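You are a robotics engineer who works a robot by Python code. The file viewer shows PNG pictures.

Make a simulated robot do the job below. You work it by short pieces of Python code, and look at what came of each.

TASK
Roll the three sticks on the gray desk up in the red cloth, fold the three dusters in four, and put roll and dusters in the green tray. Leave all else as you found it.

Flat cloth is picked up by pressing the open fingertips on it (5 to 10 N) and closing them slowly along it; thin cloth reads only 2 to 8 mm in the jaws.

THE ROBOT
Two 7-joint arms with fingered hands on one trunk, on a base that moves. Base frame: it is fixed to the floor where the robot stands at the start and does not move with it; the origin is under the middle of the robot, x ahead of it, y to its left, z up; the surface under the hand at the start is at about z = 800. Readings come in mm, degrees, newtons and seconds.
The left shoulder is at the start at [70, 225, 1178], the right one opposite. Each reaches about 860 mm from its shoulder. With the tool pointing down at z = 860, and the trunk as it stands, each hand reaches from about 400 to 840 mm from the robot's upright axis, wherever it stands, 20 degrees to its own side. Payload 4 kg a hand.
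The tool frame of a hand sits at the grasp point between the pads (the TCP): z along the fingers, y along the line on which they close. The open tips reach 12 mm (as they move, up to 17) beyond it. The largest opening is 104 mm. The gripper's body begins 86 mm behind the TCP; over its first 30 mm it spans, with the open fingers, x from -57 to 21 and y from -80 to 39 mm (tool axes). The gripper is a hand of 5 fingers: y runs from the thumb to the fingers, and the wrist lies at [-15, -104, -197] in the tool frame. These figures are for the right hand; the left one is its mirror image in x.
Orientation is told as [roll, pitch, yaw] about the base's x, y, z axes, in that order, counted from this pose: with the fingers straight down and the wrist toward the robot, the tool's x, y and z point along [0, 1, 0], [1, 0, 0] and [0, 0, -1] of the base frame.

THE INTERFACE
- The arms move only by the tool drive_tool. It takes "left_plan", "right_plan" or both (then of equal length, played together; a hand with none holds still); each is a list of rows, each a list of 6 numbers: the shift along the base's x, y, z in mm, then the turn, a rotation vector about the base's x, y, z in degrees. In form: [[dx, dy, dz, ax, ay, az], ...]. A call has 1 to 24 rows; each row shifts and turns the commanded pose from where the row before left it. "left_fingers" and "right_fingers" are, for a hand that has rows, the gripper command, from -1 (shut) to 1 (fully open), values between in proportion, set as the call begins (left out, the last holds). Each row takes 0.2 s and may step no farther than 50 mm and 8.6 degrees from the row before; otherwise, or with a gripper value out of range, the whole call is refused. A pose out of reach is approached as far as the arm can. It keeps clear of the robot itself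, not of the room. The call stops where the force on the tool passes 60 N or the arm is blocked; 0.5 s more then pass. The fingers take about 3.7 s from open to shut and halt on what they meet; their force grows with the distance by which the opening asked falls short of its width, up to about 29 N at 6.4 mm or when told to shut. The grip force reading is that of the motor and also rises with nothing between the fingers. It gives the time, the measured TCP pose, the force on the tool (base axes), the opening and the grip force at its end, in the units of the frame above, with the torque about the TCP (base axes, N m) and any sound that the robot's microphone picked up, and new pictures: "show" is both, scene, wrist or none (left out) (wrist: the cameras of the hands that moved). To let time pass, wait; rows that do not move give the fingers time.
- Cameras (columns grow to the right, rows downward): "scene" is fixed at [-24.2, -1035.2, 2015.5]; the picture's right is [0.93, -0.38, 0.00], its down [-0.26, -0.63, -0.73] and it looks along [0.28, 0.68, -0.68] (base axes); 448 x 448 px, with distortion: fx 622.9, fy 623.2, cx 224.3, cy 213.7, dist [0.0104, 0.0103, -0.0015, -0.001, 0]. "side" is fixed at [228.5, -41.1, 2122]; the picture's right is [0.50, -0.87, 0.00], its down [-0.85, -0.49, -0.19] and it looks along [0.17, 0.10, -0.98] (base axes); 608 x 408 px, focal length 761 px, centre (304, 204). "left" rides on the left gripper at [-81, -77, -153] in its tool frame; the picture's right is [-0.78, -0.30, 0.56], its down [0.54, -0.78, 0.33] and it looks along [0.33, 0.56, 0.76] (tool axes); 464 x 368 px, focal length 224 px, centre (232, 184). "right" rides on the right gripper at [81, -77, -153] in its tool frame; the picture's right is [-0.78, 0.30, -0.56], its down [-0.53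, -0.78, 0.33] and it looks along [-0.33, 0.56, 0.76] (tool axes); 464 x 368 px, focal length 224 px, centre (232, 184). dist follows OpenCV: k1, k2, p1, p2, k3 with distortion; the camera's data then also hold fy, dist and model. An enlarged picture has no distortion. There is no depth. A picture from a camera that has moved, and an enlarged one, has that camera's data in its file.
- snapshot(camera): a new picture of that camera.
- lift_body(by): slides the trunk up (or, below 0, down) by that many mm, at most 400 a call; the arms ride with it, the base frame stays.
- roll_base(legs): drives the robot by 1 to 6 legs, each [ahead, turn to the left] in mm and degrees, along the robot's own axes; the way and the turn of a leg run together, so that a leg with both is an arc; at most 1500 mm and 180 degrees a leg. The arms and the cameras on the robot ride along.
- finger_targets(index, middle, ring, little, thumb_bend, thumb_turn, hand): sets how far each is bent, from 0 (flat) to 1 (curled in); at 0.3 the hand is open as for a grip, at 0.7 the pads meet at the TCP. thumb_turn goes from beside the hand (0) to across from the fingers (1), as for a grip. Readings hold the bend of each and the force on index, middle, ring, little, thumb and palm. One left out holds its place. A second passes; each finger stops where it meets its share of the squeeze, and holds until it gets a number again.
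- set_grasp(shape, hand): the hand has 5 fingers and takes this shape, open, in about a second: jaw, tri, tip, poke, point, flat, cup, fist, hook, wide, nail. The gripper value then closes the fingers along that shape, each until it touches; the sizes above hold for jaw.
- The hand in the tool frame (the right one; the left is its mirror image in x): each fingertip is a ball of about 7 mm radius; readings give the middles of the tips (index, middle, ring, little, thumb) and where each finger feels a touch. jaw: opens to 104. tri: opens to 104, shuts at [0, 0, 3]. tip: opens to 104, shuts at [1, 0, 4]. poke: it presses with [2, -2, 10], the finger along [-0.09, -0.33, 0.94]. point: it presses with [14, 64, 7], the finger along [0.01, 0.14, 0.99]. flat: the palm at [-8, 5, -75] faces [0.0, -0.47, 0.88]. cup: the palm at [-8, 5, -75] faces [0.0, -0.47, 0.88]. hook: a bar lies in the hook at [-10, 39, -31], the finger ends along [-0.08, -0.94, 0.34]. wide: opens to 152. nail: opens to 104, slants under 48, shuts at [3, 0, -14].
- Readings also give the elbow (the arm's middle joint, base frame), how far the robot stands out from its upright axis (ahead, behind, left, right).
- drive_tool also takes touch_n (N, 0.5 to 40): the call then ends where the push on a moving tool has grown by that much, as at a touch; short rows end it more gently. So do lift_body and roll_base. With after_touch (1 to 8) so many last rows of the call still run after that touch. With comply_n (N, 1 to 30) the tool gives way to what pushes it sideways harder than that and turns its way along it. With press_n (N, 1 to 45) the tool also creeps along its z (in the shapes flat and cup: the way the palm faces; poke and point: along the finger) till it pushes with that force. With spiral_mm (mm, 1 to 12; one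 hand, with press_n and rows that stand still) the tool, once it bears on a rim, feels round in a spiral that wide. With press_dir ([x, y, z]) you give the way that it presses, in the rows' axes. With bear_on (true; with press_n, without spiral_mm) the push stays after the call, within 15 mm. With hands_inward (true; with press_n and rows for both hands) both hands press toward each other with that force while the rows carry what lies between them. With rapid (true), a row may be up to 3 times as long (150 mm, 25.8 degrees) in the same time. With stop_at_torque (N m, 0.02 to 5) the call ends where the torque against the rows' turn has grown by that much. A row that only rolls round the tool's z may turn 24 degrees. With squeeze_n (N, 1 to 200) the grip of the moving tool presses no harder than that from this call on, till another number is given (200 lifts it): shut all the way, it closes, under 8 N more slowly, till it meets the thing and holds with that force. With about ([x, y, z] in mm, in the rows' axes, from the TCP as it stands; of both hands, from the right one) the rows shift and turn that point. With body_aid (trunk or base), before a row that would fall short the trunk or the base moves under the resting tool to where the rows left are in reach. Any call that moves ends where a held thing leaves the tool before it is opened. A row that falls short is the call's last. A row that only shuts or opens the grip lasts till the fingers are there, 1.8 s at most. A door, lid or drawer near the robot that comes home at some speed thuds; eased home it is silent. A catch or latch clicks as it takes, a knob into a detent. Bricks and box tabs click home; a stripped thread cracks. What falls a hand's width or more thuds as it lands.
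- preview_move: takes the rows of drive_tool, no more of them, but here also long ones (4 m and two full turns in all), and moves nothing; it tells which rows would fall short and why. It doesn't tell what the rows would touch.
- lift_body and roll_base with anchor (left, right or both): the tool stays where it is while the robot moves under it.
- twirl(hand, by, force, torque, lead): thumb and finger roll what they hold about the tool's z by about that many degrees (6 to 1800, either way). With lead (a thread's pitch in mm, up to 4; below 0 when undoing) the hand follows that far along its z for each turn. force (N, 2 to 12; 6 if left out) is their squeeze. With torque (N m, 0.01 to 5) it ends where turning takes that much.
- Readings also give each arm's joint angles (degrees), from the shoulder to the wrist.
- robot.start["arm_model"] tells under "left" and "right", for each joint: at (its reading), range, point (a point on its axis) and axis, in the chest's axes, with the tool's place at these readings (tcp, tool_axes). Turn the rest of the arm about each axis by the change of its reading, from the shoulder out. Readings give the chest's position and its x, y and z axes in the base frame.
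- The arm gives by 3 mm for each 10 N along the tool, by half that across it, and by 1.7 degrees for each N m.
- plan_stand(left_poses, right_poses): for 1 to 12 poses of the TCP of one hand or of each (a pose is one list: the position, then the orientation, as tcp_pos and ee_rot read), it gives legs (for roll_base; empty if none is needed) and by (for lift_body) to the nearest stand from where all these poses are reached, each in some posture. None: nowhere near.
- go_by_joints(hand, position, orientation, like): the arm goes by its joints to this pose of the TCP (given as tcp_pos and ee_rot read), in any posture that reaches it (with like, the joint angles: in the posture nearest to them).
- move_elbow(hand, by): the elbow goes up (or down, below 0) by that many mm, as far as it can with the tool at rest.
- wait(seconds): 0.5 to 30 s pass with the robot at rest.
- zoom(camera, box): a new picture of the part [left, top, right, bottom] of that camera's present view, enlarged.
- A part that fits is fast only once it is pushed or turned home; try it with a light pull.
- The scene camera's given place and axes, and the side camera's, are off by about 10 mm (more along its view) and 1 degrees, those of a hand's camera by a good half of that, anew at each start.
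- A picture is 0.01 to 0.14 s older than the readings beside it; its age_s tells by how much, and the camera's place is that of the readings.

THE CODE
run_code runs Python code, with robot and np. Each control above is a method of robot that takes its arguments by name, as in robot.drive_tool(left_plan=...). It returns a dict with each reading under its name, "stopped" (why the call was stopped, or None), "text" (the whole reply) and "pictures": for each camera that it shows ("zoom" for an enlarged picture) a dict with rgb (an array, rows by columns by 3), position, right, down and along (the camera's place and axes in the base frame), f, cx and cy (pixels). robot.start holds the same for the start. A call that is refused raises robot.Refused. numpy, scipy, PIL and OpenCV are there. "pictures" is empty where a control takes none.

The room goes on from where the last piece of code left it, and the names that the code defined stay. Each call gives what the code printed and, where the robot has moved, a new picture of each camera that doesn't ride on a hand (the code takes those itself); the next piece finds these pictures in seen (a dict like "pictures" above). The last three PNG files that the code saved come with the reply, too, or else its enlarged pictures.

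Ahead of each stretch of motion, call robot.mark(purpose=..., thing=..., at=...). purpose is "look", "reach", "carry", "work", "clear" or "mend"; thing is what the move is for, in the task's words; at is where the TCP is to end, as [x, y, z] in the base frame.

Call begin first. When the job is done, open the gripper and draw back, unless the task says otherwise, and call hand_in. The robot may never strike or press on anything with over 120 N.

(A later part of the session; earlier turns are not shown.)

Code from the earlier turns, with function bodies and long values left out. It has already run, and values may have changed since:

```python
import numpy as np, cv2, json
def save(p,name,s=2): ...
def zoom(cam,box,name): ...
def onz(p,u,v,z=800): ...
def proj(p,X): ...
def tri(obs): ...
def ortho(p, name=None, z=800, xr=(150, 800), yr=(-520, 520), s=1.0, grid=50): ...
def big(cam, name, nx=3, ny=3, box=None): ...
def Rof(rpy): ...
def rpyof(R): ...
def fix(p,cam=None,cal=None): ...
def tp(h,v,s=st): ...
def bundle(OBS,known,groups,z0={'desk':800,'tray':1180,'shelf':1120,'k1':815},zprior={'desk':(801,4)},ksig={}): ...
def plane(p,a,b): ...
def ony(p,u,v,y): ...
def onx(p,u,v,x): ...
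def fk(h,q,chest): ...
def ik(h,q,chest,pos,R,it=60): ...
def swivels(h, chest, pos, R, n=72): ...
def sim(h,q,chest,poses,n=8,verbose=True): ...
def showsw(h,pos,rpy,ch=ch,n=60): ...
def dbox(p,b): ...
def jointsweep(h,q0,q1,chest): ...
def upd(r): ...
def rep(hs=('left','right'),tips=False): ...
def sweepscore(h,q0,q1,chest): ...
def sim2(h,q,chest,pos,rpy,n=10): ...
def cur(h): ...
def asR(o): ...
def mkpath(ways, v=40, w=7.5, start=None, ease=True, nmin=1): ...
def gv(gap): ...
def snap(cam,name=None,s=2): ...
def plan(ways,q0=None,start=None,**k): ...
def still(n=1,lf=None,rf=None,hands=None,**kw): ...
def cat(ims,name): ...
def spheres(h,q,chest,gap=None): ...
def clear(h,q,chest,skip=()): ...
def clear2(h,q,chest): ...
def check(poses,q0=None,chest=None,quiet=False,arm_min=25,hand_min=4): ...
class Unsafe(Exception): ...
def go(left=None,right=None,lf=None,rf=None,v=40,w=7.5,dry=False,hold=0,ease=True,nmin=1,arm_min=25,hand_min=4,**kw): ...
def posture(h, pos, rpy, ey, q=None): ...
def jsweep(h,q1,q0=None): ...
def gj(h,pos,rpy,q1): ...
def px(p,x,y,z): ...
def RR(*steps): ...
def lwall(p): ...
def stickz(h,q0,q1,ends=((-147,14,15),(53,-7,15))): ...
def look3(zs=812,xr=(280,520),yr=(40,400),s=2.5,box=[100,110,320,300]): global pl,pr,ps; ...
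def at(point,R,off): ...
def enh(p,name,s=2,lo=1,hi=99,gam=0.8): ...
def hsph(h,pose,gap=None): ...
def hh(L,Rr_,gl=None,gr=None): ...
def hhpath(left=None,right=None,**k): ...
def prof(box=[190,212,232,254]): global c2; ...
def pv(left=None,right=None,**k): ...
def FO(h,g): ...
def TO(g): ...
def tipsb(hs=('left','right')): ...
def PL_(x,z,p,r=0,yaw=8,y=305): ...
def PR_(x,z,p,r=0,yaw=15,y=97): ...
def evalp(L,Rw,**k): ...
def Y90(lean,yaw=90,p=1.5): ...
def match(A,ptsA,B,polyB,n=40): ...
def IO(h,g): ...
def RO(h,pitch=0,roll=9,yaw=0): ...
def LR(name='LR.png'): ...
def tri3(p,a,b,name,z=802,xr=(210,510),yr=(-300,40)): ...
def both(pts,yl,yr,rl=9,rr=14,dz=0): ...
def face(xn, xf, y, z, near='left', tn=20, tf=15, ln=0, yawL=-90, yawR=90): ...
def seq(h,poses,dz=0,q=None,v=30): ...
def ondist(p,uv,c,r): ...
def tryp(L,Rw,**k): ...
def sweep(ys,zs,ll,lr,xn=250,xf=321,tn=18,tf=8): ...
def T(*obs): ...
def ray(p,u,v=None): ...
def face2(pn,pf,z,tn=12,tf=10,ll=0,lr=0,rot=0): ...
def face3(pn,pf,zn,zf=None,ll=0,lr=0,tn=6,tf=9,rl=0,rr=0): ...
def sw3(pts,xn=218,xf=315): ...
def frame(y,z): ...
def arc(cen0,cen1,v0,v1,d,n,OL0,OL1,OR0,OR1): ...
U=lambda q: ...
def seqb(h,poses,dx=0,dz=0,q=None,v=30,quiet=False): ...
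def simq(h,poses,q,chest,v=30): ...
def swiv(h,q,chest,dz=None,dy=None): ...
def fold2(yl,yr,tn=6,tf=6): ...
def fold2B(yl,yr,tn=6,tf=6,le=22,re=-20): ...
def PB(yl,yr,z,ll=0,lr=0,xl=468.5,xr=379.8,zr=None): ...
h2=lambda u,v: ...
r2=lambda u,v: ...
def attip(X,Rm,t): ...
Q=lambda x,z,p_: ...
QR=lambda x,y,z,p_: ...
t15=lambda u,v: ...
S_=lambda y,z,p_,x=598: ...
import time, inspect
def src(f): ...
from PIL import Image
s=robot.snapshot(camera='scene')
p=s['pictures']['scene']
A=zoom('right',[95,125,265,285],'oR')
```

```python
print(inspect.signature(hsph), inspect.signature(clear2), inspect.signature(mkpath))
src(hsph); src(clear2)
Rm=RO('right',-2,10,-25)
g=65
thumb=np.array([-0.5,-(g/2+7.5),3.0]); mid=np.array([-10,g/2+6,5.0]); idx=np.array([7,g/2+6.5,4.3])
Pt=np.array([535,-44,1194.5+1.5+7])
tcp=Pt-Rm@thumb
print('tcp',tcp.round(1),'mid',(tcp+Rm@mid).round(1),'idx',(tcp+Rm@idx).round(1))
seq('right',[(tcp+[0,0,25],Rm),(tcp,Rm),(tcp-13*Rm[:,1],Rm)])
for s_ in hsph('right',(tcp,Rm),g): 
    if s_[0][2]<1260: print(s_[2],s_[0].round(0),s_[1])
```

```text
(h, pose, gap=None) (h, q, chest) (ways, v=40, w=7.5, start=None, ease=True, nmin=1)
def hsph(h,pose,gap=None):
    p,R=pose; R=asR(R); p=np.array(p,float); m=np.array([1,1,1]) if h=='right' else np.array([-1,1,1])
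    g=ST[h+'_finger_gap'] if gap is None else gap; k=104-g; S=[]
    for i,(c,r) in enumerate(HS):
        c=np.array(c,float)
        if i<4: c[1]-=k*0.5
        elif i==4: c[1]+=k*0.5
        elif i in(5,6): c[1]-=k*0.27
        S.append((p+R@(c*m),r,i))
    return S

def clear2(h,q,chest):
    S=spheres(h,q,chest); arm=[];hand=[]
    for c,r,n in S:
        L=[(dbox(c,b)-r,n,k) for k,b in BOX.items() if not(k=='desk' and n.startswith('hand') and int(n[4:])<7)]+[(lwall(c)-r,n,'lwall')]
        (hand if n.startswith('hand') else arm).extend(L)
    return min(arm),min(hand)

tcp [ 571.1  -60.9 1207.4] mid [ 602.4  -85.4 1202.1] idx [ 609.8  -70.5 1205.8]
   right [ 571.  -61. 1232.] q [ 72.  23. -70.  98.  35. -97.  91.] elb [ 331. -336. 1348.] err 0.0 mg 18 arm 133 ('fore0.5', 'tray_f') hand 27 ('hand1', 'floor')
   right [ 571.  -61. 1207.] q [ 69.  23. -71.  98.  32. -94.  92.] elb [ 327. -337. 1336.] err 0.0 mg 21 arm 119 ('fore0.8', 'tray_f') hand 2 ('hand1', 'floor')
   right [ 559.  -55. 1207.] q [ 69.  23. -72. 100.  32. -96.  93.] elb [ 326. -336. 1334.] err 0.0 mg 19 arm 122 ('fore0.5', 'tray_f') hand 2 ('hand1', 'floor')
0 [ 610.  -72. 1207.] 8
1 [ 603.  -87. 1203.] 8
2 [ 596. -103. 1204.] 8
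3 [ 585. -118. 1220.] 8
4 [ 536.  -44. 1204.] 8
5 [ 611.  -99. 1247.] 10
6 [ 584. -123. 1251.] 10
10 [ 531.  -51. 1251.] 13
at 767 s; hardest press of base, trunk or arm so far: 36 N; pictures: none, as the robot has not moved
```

```python
robot.mark(purpose='reach',thing='orange duster',at=tcp.round().tolist())
go(right=[(tcp+[0,0,12],Rm)],rf=gv(65),v=18,w=5,nmin=7)
rep(('right',),tips=True); print(tipsb(('right',)))
A=zoom('right',[130,120,330,280],'oR'); A['cam']='right'
enh(A,'oR_e',s=2)
I=ortho(fix(A),'oRo.png',z=1197,xr=(490,700),yr=(-140,80),s=4,grid=20)
```

```text
t 769.2 stopped None chest [-36.3, -0.1, 1440.1]
right [571.5, -60.4, 1219.9] [9.8, -2.0, -25.0] F [0.0, 0.3, 1.9] gap 64.3 grip 0.0 ff [0.1, 0.1, 0.0, 0.0, 0.0, 0.0] 
   q [70.2, 22.7, -70.4, 98.0, 33.2, -95.8, 91.2] elbow [329.0, -335.0, 1341.0] clear 15 ('hand1', 'floor')
   tips [[9.7, 40.2, 4.3], [-9.4, 39.9, 3.8], [-25.4, -7.6, -55.4], [-35.8, -7.8, -62.1], [-0.6, -40.8, 3.0]] bend [0.45, 0.45, 0.95, 0.96, 0.46, 0.99]
right [[612.3, -68.1, 1218.7], [604.2, -85.1, 1216.0], [548.5, -87.7, 1269.9], [543.3, -97.8, 1274.7], [534.6, -43.3, 1215.4]]
None
oR (368, 464, 3) 516.1 236.6 147.2
at 769 s; hardest press of base, trunk or arm so far: 36 N; pictures: scene, side, oR.png, oR_e.png, oRo.png
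```

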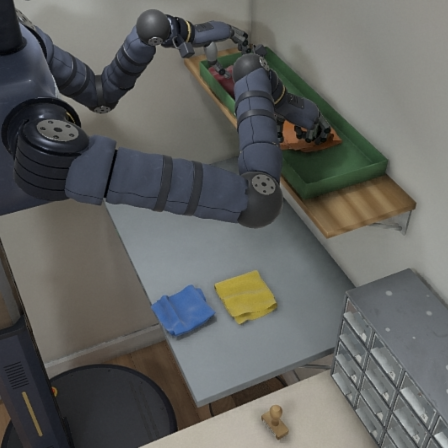

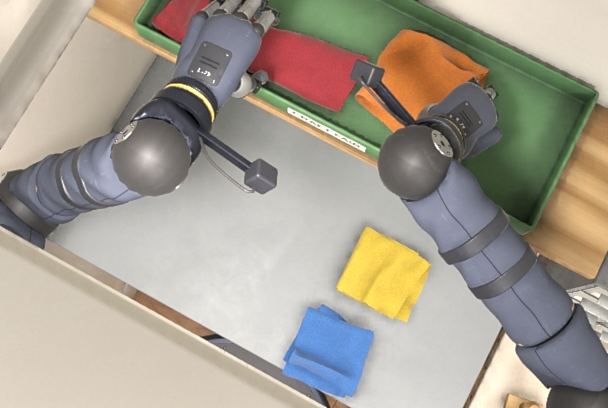

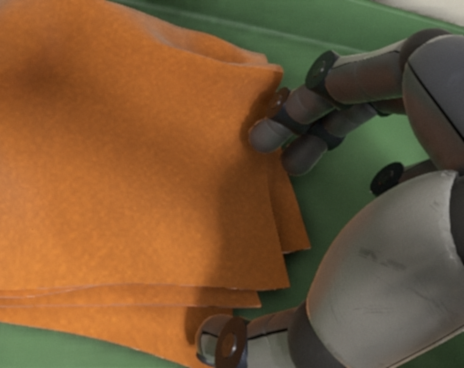

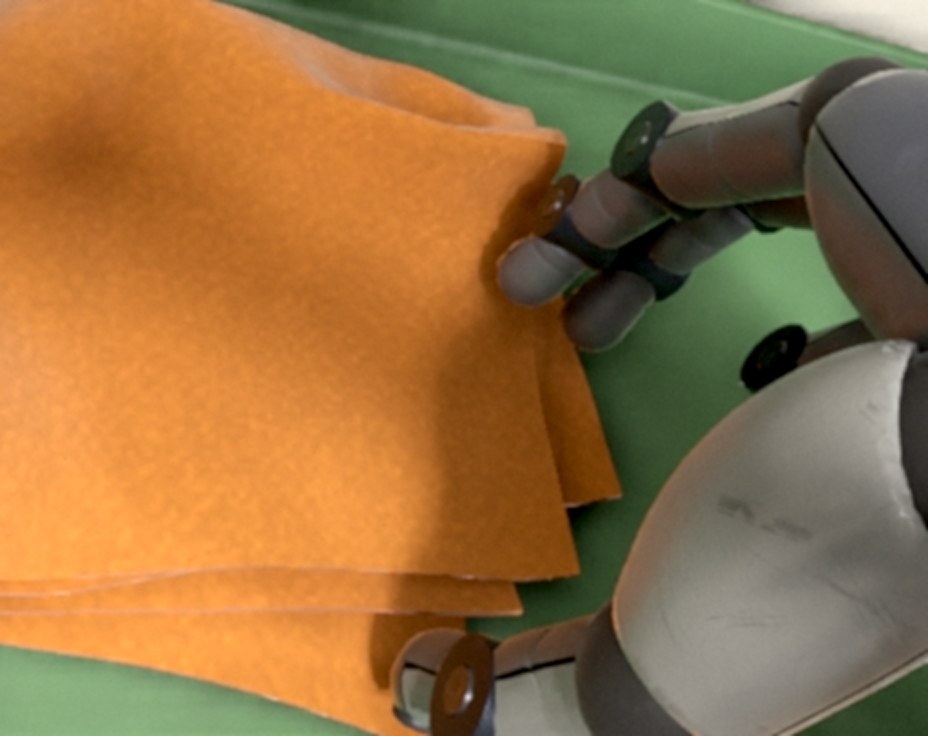

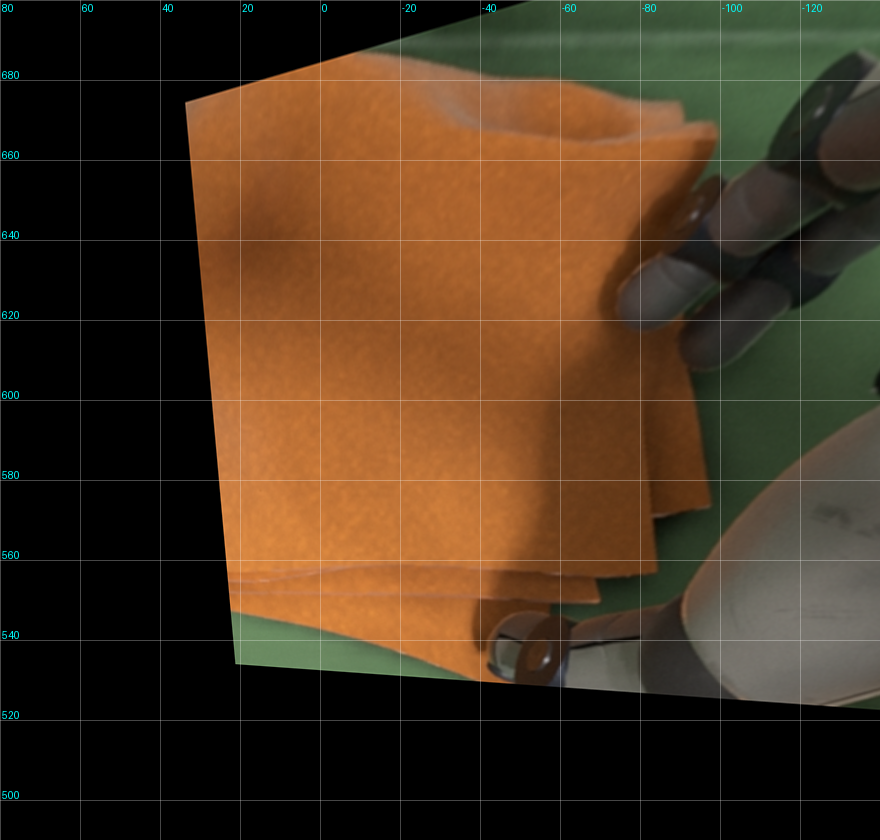

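```python
robot.mark(purpose='work',thing='orange duster',at=[560,-56,1206])
r=upd(robot.drive_tool(right_plan=[[-0.7,-0.3,-4,0,0,0],[-0.7,-0.3,-4,0,0,0],[0,0,-2,0,0,0],[0]*6,[0]*6,[0]*6],press_n=5,press_dir=[0,0,-1]))
rep(('right',),tips=True); tipsb(('right',)); print(r.get('right_touch'))
A=zoom('right',[130,130,330,290],'oR'); A['cam']='right'
enh(A,'oR_e',s=2)
```

```text
t 770.6 stopped None chest [-36.2, 0.0, 1440.1]
right [570.1, -60.9, 1210.2] [9.8, -2.1, -24.9] F [-0.1, 0.6, 2.4] gap 64.3 grip 0.0 ff [0.0, 0.0, 0.0, 0.0, 0.1, 0.0] 
   q [69.2, 23.0, -70.9, 98.2, 32.3, -95.1, 91.5] elbow [327.0, -337.0, 1336.0] clear 6 ('hand1', 'floor')
   tips [[9.7, 40.2, 4.3], [-9.4, 39.9, 3.8], [-25.4, -7.6, -55.4], [-35.8, -7.8, -62.1], [-0.6, -40.8, 3.0]] bend [0.45, 0.45, 0.95, 0.96, 0.46, 0.99]
right [[611.0, -68.5, 1209.1], [602.8, -85.6, 1206.3], [547.0, -88.2, 1260.2], [541.9, -98.4, 1265.0], [533.2, -43.9, 1205.6]]
None
oR (368, 464, 3) 516.1 236.6 124.2
at 771 s; hardest press of base, trunk or arm so far: 36 N; pictures: scene, side, oR.png, oR_e.png
```

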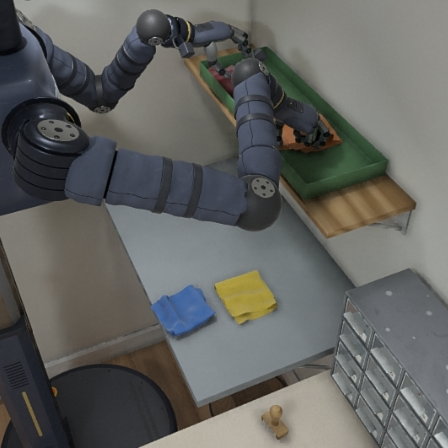

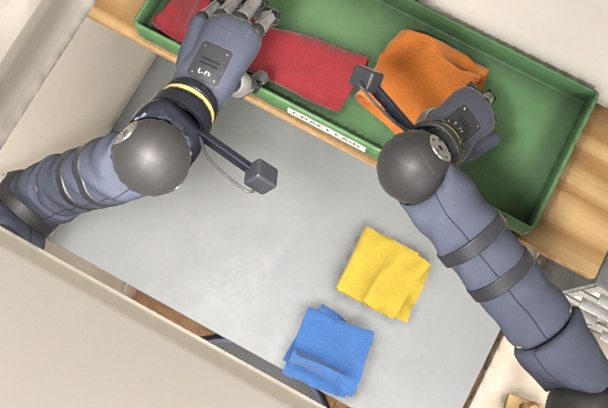

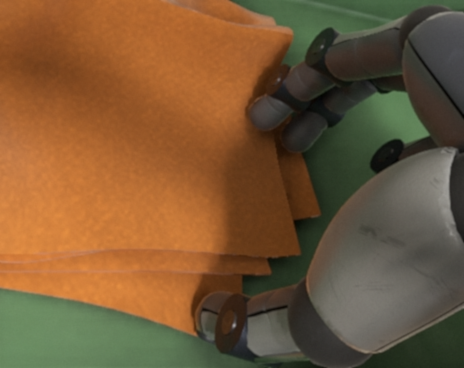

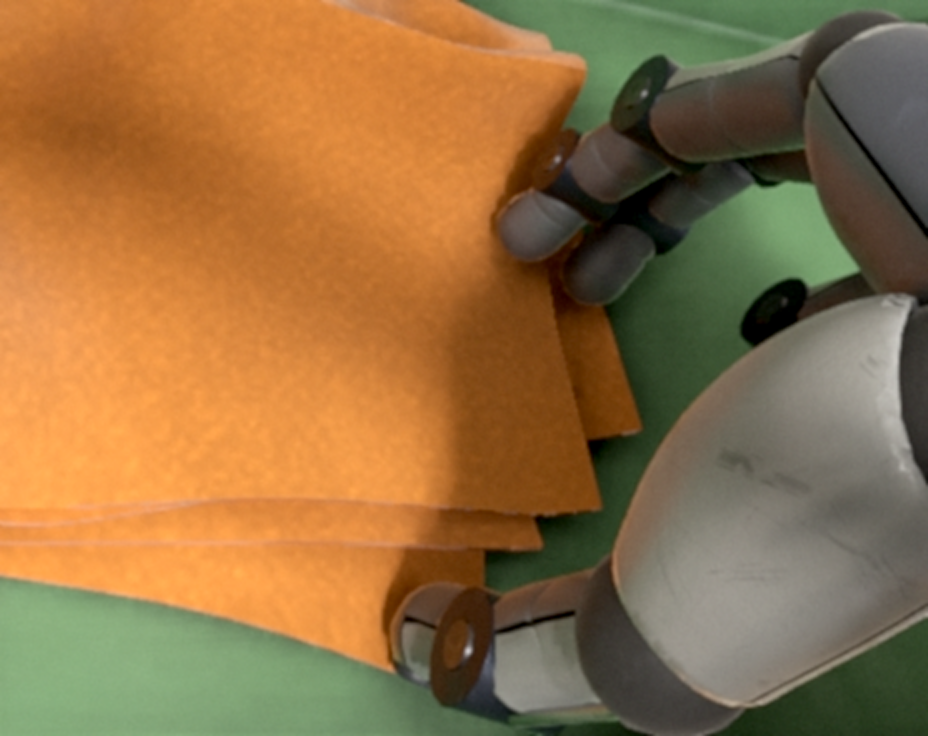

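```python
r=upd(robot.drive_tool(right_plan=[[0,0,-2,0,0,0],[0,0,-2,0,0,0],[0]*6,[0]*6,[0]*6,[0]*6],press_n=7.5,press_dir=[0,0,-1]))
rep(('right',),tips=True); tipsb(('right',)); print(r.get('right_touch'))
```

```text
t 772.3 stopped None chest [-37.2, 0.0, 1440.2]
right [569.6, -60.9, 1209.1] [10.0, -1.8, -24.9] F [0.3, -0.1, 8.2] gap 67.3 grip 8.5 ff [0.0, 0.0, 0.0, 0.0, 0.1, 0.0] 
   q [68.9, 23.0, -70.7, 98.1, 32.3, -94.8, 91.5] elbow [326.0, -337.0, 1335.0] clear 4 ('hand1', 'floor')
   tips [[9.6, 38.5, 4.0], [-9.2, 39.0, 3.5], [-25.4, -7.6, -55.4], [-35.8, -7.8, -62.1], [-0.4, -40.2, 4.1]] bend [0.45, 0.45, 0.95, 0.96, 0.43, 0.99]
right [[608.8, -67.9, 1208.0], [601.5, -85.0, 1205.3], [546.7, -88.5, 1259.0], [541.6, -98.7, 1263.8], [533.4, -43.7, 1203.7]]
None
at 772 s; hardest press of base, trunk or arm so far: 36 N; pictures: scene, side
```

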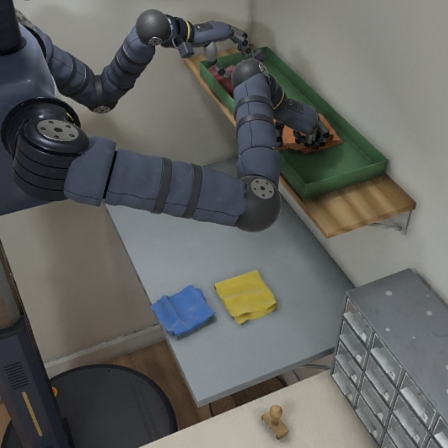

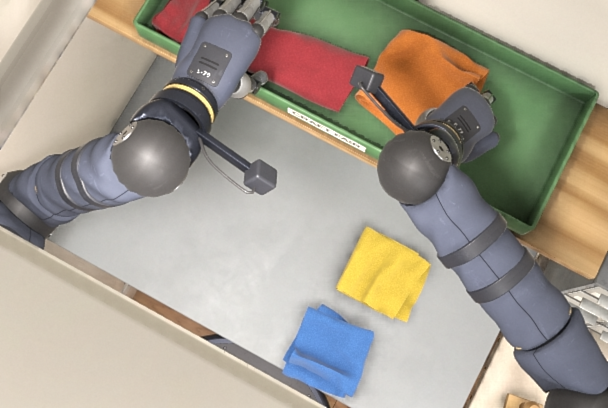

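```python
A0=zoom('right',[100,130,330,310],'oR0'); A0['cam']='right'
p0,R0=cur('right'); R0=asR(R0)
d=-R0[:,1].copy(); d[2]=0; d/=np.linalg.norm(d)
ax=np.array([-d[1],d[0],0])*-1   # about this axis, a positive turn lowers the finger side
print(d,ax, np.cross(ax,-d))
rows=[[0,0,-0.8,*(ax*1.3)]]+[[*(d*2.6),0,0,0]]*5+[[0]*6]*2
rows=np.array(rows).round(3).tolist()
assert np.cross(ax,-d)[2]<0
r=upd(robot.drive_tool(right_plan=rows,right_fingers=gv(39),press_n=7.5,press_dir=[0,0,-1]))
rep(('right',),tips=True); tipsb(('right',)); print(r.get('right_touch'))
A=zoom('right',[100,130,330,310],'oR'); A['cam']='right'
enh(A0,'oR0_e',s=2); enh(A,'oR_e',s=2)
I=ortho(fix(A),'oRo.png',z=1199,xr=(490,700),yr=(-140,80),s=4,grid=20)
```

```text
oR0 (368, 464, 3) 452.7 266.3 111.4
[-0.9  0.4  0. ] [ 0.4  0.9 -0. ] [-0.  0. -1.]
t 774.4 stopped None chest [-36.6, -0.3, 1440.1]
right [559.2, -56.7, 1208.5] [9.9, -1.2, -25.2] F [4.0, -1.5, 7.8] gap 20.8 grip 0.7 ff [0.0, 0.0, 0.1, 0.1, 0.0, 0.0] 
   q [68.4, 22.7, -70.4, 99.7, 32.5, -96.6, 92.6] elbow [326.0, -335.0, 1332.0] clear 3 ('hand1', 'floor')
   tips [[8.8, 17.5, 3.8], [-9.0, 15.8, 3.5], [-23.8, -6.8, -58.4], [-36.5, -7.7, -63.7], [0.8, -15.9, 1.7]] bend [0.62, 0.63, 0.97, 0.98, 0.62, 1.0]
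right [[577.8, -64.0, 1207.5], [563.6, -73.4, 1201.8], [523.4, -79.2, 1255.8], [512.3, -87.4, 1256.5], [550.0, -43.6, 1207.5]]
None
oR (368, 464, 3) 452.7 266.3 111.4
at 774 s; hardest press of base, trunk or arm so far: 36 N; pictures: scene, side, oR0_e.png, oR_e.png, oRo.png
```

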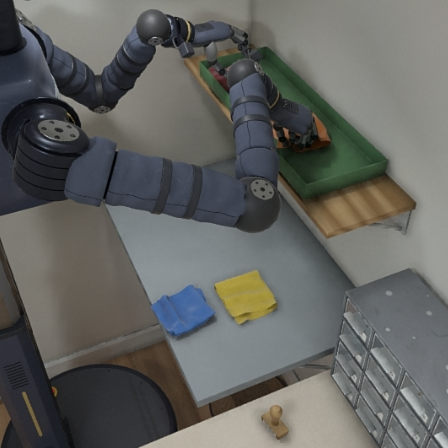

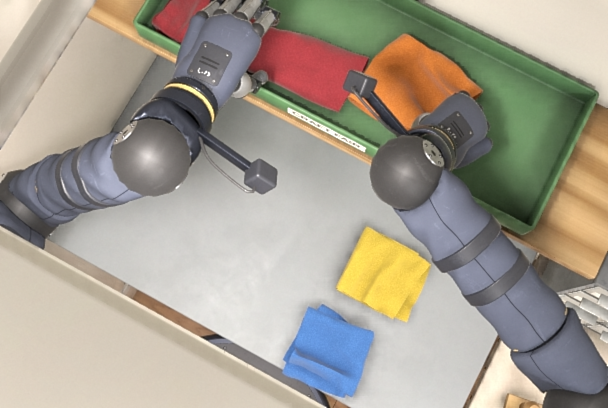

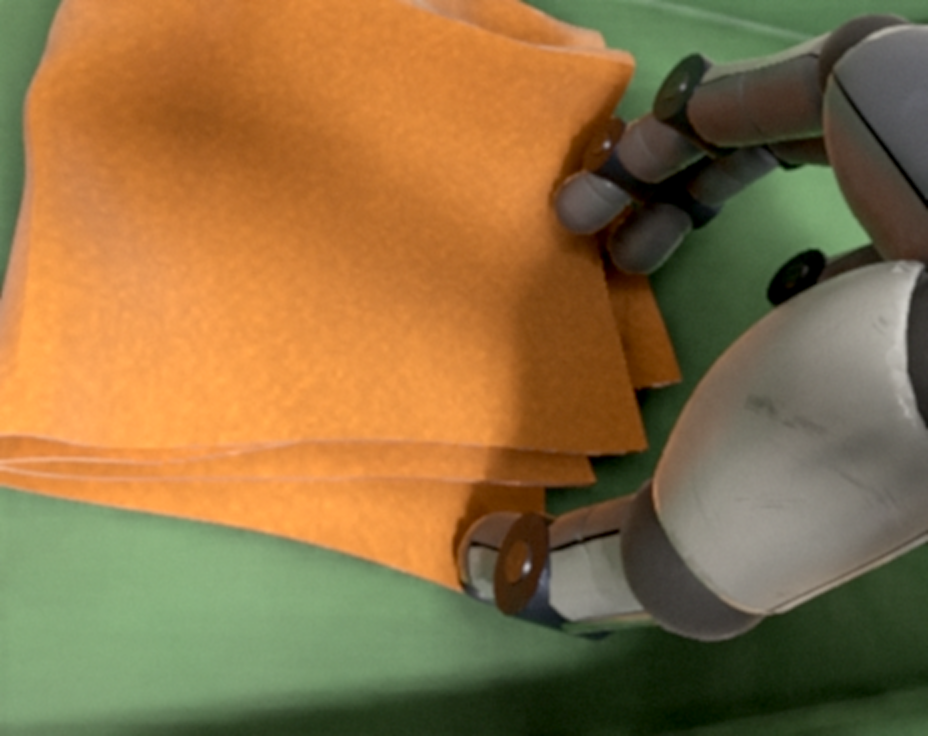

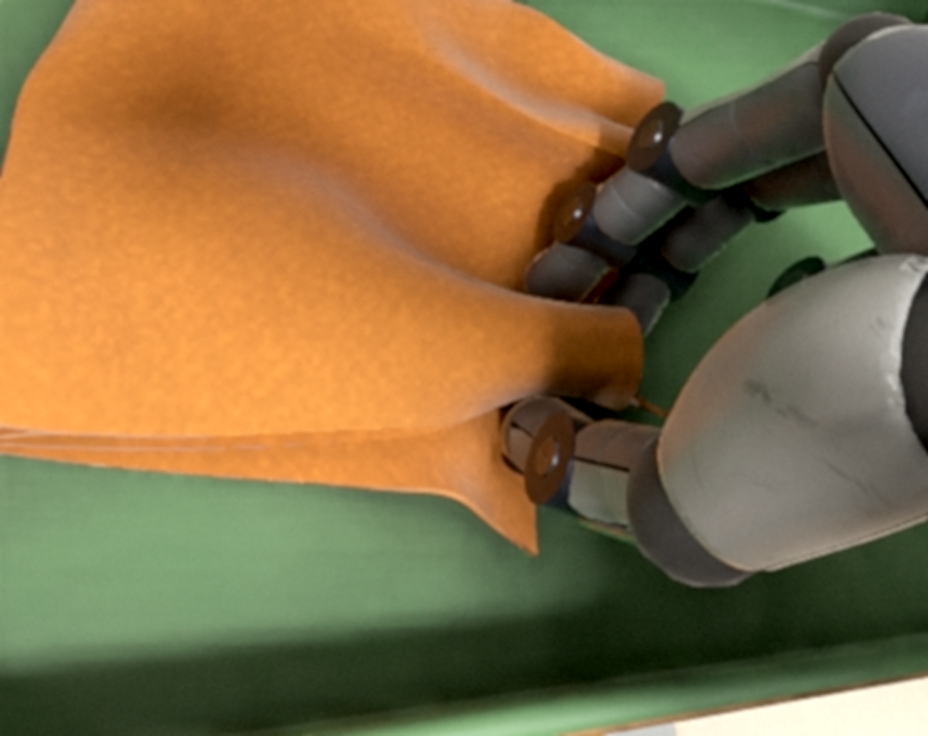

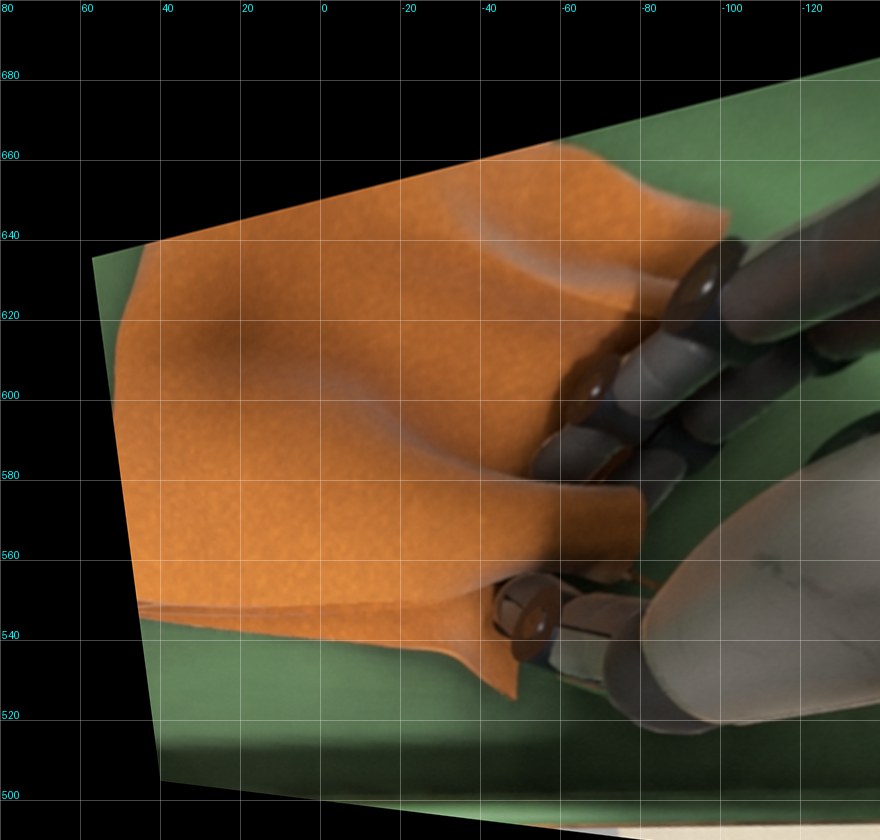

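```python
robot.mark(purpose='clear',thing='orange duster',at=[545,-70,1275])
p0,R0=cur('right'); R0=asR(R0)
go(right=[(p0+[-2,1,22],R0),(np.array([545,-70,1275]),RO('right',-3,10,-12))],v=14,w=4)
rep(('right',),tips=True)
A=zoom('right',[60,110,300,300],'oR'); A['cam']='right'
enh(A,'oR_e',s=2)
I=ortho(fix(A),'oRo.png',z=1199,xr=(490,700),yr=(-140,80),s=4,grid=20)
B=big('side','oS',2,2,box=[340,10,520,170])
```

```text
chk right 12 rows q [  71.   21.  -65.  106.   34. -114.  133.] elbow [ 332. -329. 1345.] err 0.0 margin 0 arm 111 ('fore0.5', 'tray_f') hand -6 ('hand2', 'floor')
Traceback (most recent call last):
  File "code375", line 3, in <module>
    go(right=[(p0+[-2,1,22],R0),(np.array([545,-70,1275]),RO('right',-3,10,-12))],v=14,w=4)
    ~~^^^^^^^^^^^^^^^^^^^^^^^^^^^^^^^^^^^^^^^^^^^^^^^^^^^^^^^^^^^^^^^^^^^^^^^^^^^^^^^^^^^^^
  File "code38", line 48, in go
    if not(ok and reach): raise Unsafe('not run: '+t)
                          ^^^^^^^^^^^^^^^^^^^^^^^^^^^
Unsafe: not run: every row is in reach
right fingertips at the last pose, as now bent (base frame): [[563.0, -63.0, 1269.0], [558.0, -80.0, 1267.0], [528.0, -100.0, 1323.0], [524.0, -112.0, 1327.0], [529.0, -64.0, 1268.0]]
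at 774 s; hardest press of base, trunk or arm so far: 36 N; pictures: scene, side
```

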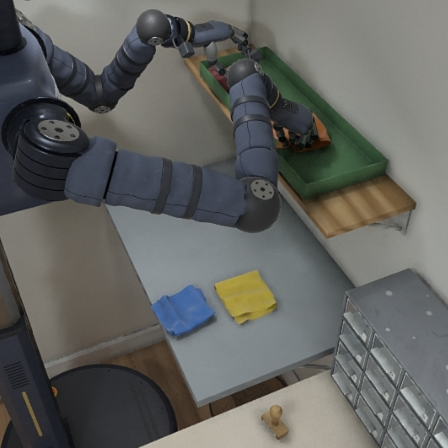

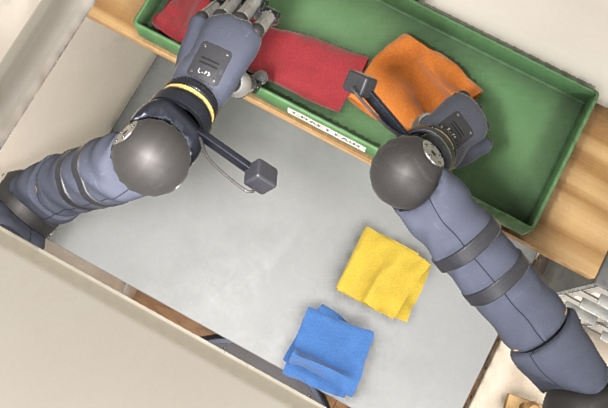

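```python
import dis, types
used=set()
def names(co):
    out=set(co.co_names)
    for c_ in co.co_consts:
        if isinstance(c_,types.CodeType): out|=names(c_)
    return out
for n_ in ['go','RO','gv','rep','evalp','seq','simq','swiv','attip','still','zoom','big','tri3','T','ortho','enh','upd','tipsb','cur','asR','RR','fk','ik','mkpath','check','clear','clear2','spheres','hsph','fix','proj','ray','onz','match','lwall','dbox','hh']:
    if n_ in globals(): used|=names(globals()[n_].__code__)
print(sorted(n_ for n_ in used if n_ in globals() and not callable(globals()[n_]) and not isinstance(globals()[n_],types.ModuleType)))
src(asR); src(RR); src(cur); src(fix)
```

```text
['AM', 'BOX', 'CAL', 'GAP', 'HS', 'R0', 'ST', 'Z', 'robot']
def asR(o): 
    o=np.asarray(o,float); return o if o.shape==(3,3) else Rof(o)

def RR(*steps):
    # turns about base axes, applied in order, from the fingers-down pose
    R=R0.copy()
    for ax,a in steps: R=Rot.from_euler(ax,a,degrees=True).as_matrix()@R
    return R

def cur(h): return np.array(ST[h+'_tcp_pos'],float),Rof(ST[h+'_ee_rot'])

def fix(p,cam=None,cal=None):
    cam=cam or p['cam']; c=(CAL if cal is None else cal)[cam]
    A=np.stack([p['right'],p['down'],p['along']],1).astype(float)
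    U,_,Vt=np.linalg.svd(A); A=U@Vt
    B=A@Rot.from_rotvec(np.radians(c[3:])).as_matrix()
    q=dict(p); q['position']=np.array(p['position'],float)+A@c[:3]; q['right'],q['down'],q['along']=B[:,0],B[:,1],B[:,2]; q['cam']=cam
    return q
at 774 s; hardest press of base, trunk or arm so far: 36 N; pictures: none, as the robot has not moved
```

```python
R0=np.array([[0.,1,0],[1,0,0],[0,0,-1]])
tipsb(('right',))
pa,Ra=cur('right')
print(np.round(Ra-RO('right',-1.2,9.9,-25.2),2))
go(right=[(pa+[-2,1,22],Ra),(np.array([545,-70,1275]),RO('right',-3,10,-12))],v=14,w=4,hand_min=-10)
rep(('right',),tips=True)
A=zoom('right',[60,110,300,300],'oR'); A['cam']='right'
enh(A,'oR_e',s=2)
I=ortho(fix(A),'oRo.png',z=1199,xr=(490,700),yr=(-140,80),s=4,grid=20)
B=big('side','oS',2,2,box=[340,10,520,170])
```

```text
right [[579.0, -55.7, 1206.6], [570.1, -70.9, 1203.8], [537.8, -83.6, 1261.8], [531.2, -95.4, 1264.8], [545.3, -49.0, 1206.6]]
[[-0.  0.  0.]
 [ 0.  0.  0.]
 [ 0.  0.  0.]]
STOPPED stopped in row 5 (right hand): the held thing left the tool; the commanded pose is now the measured one
t 775.9 stopped stopped in row 5 (right hand): the held thing left the tool; the commanded pose is now the measured one chest [-36.2, -0.0, 1440.1]
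right [551.0, -59.5, 1250.6] [10.0, -1.8, -17.9] F [0.6, 0.7, 2.3] gap 37.6 grip 0.1 ff [0.0, 0.0, 0.1, 0.0, 0.1, 0.0] 
   q [71.2, 25.4, -67.0, 104.1, 37.2, -96.4, 85.6] elbow [325.0, -350.1, 1349.0] clear 22 ('hand4', 'tray_f')
   tips [[8.3, 25.6, 4.3], [-8.5, 26.0, 4.3], [-24.4, -6.9, -54.9], [-36.3, -9.1, -61.6], [0.5, -26.8, 2.7]] bend [0.55, 0.55, 0.95, 0.96, 0.55, 1.0]
oR (368, 464, 3) 433.8 332.5 143.4
at 776 s; hardest press of base, trunk or arm so far: 36 N; pictures: scene, side, oR_e.png, oRo.png, oS.png
```

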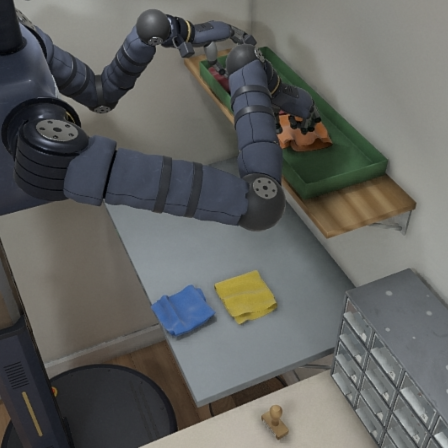

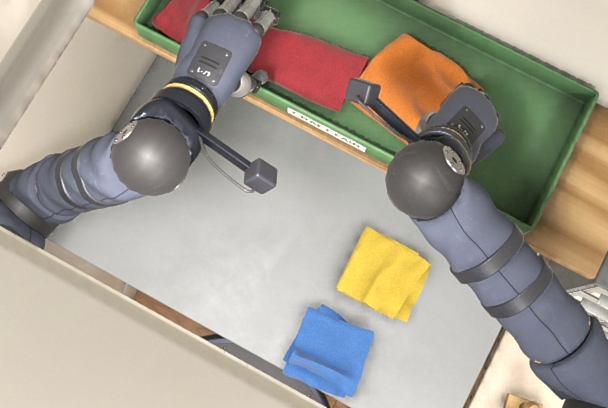

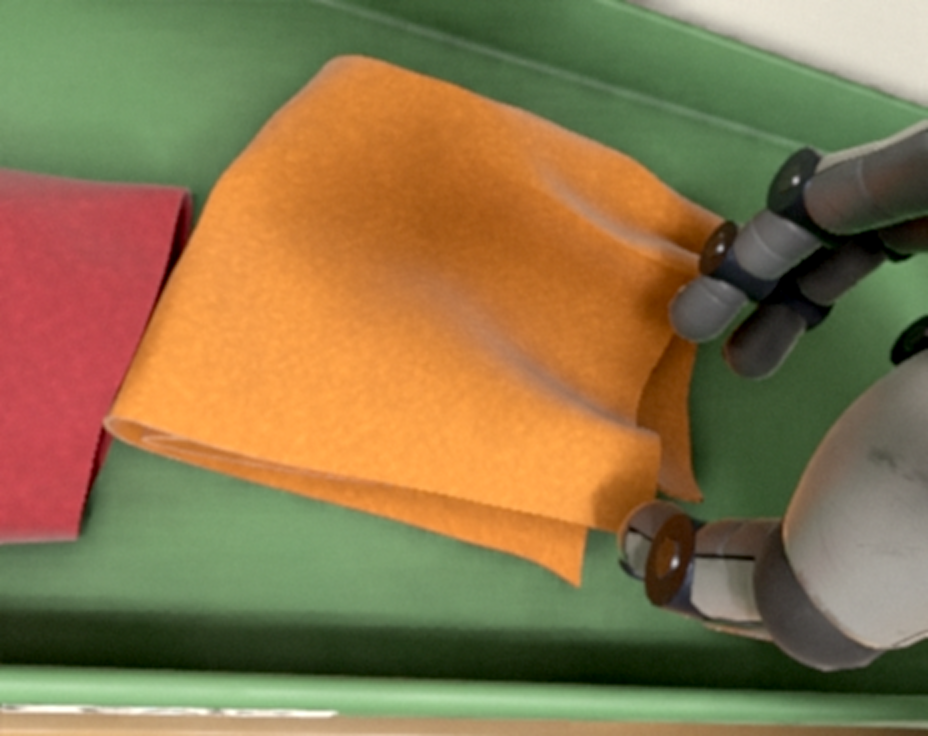

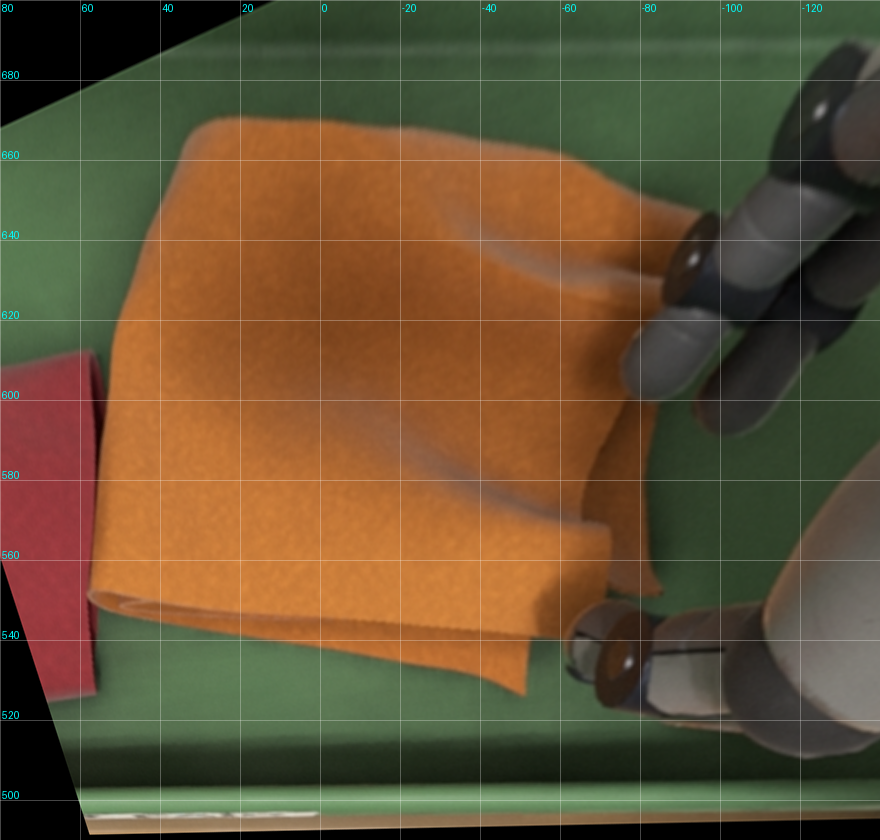

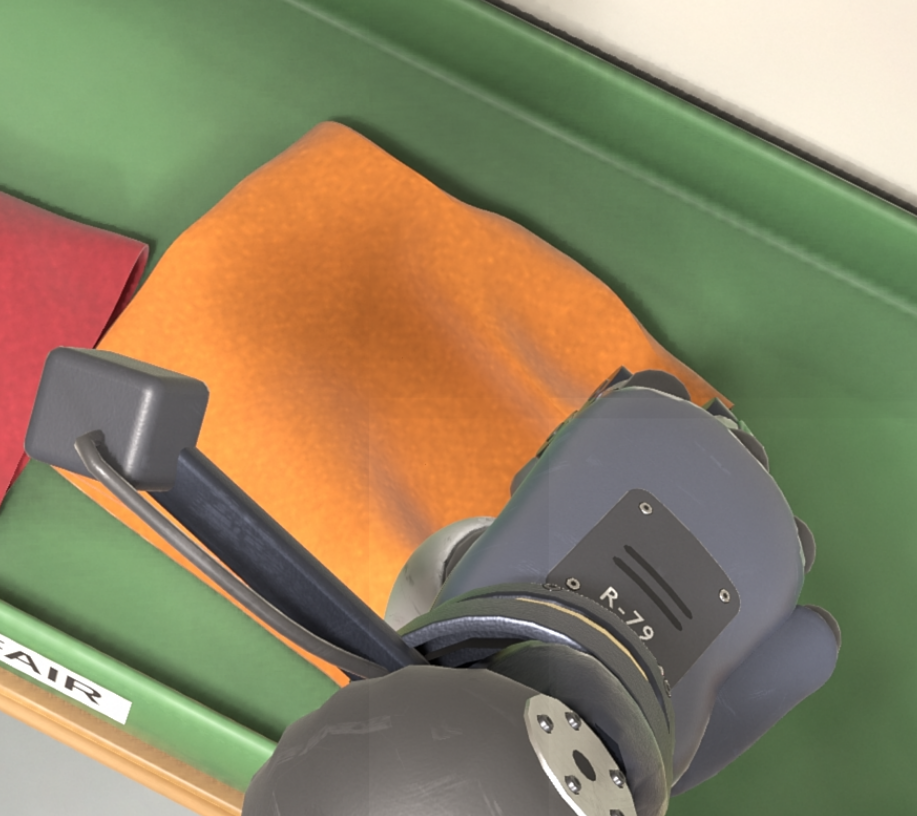

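```python
C=zoom('scene',[265,95,345,165],'oC'); C['cam']='scene'; enh(C,'oC_e',s=2)
A=zoom('right',[180,150,290,270],'oR'); A['cam']='right'
enh(A,'oR_e',s=2)
Lp=big('left','oL',3,3)
```

```text
oC (448, 448, 3) 3488.3 -227.9 691.7
oR (368, 464, 3) 688.1 222.8 104.3
at 776 s; hardest press of base, trunk or arm so far: 36 N; pictures: oR.png, oR_e.png, oL.png
```

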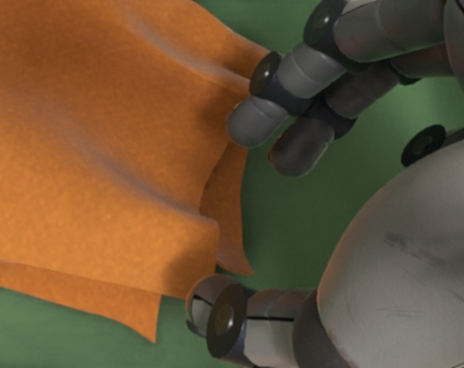

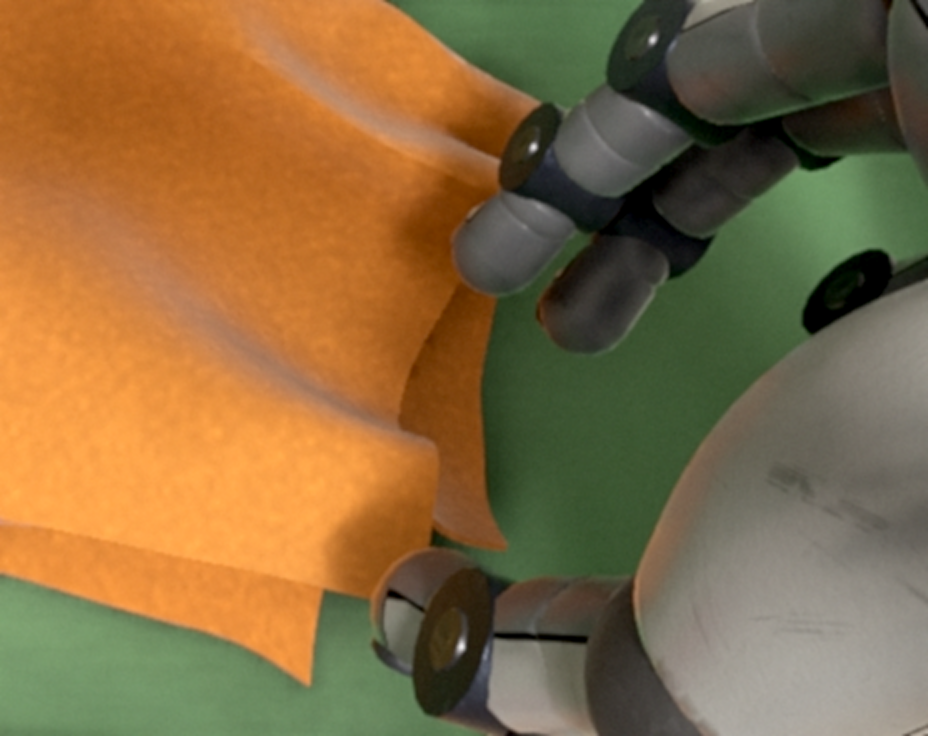

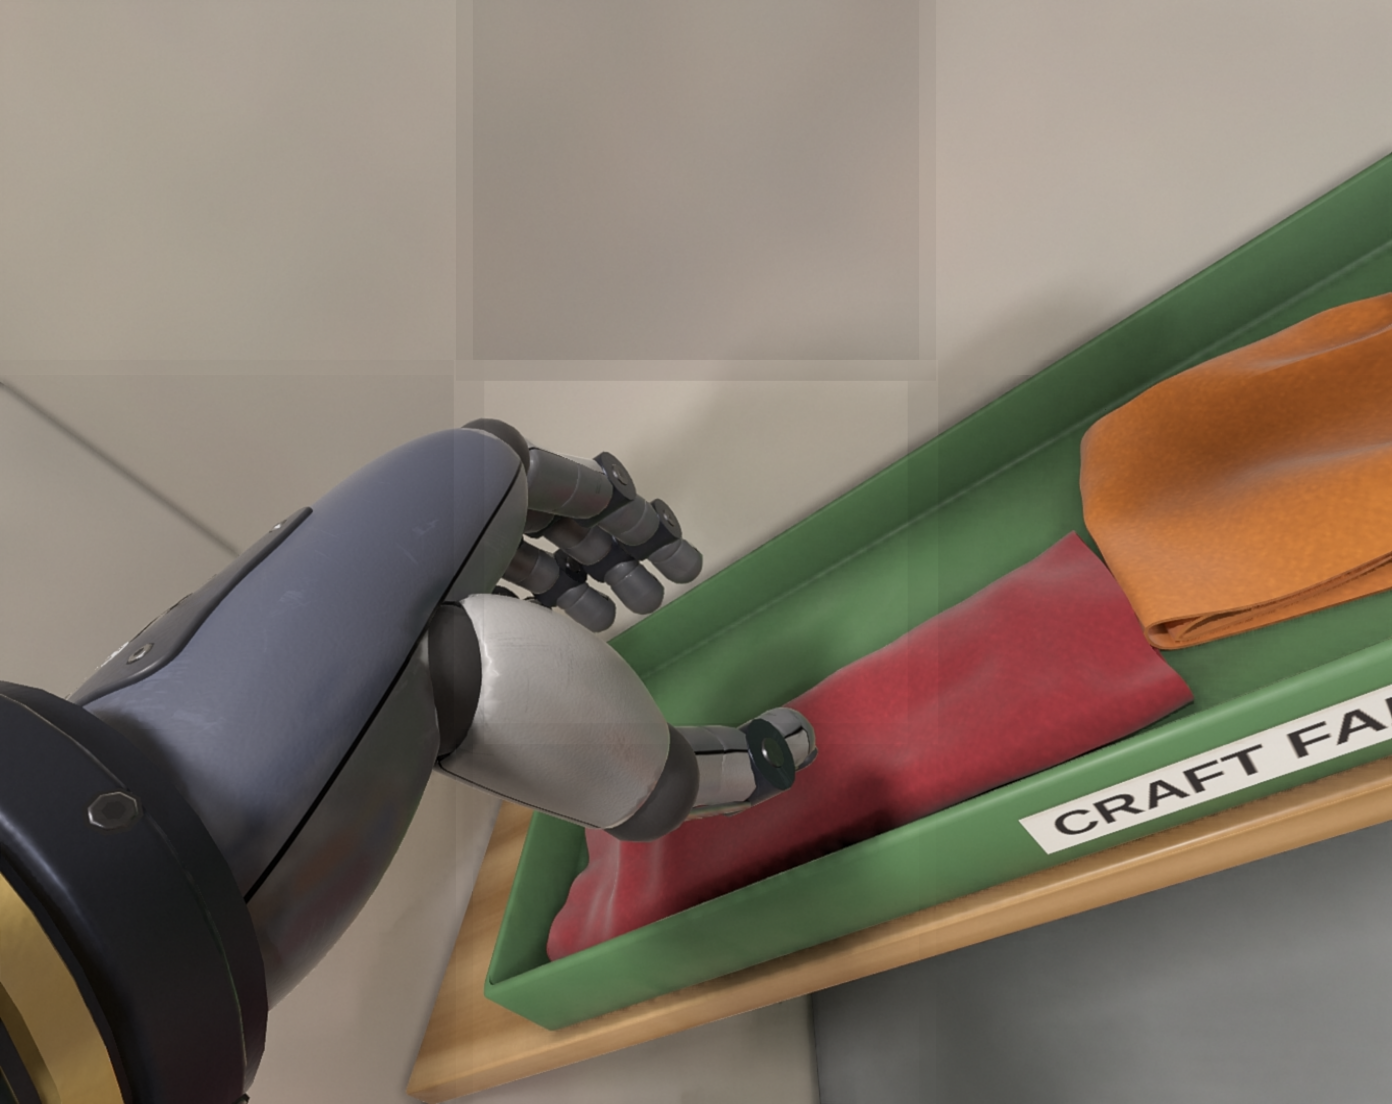

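View /tmp/oC_e.png

```text
The path /tmp/oC_e.png does not exist. Please provide a valid path.
```

```python
enh(C,'oC_e',s=2)
```

```text
at 776 s; hardest press of base, trunk or arm so far: 36 N; pictures: oC_e.png
```

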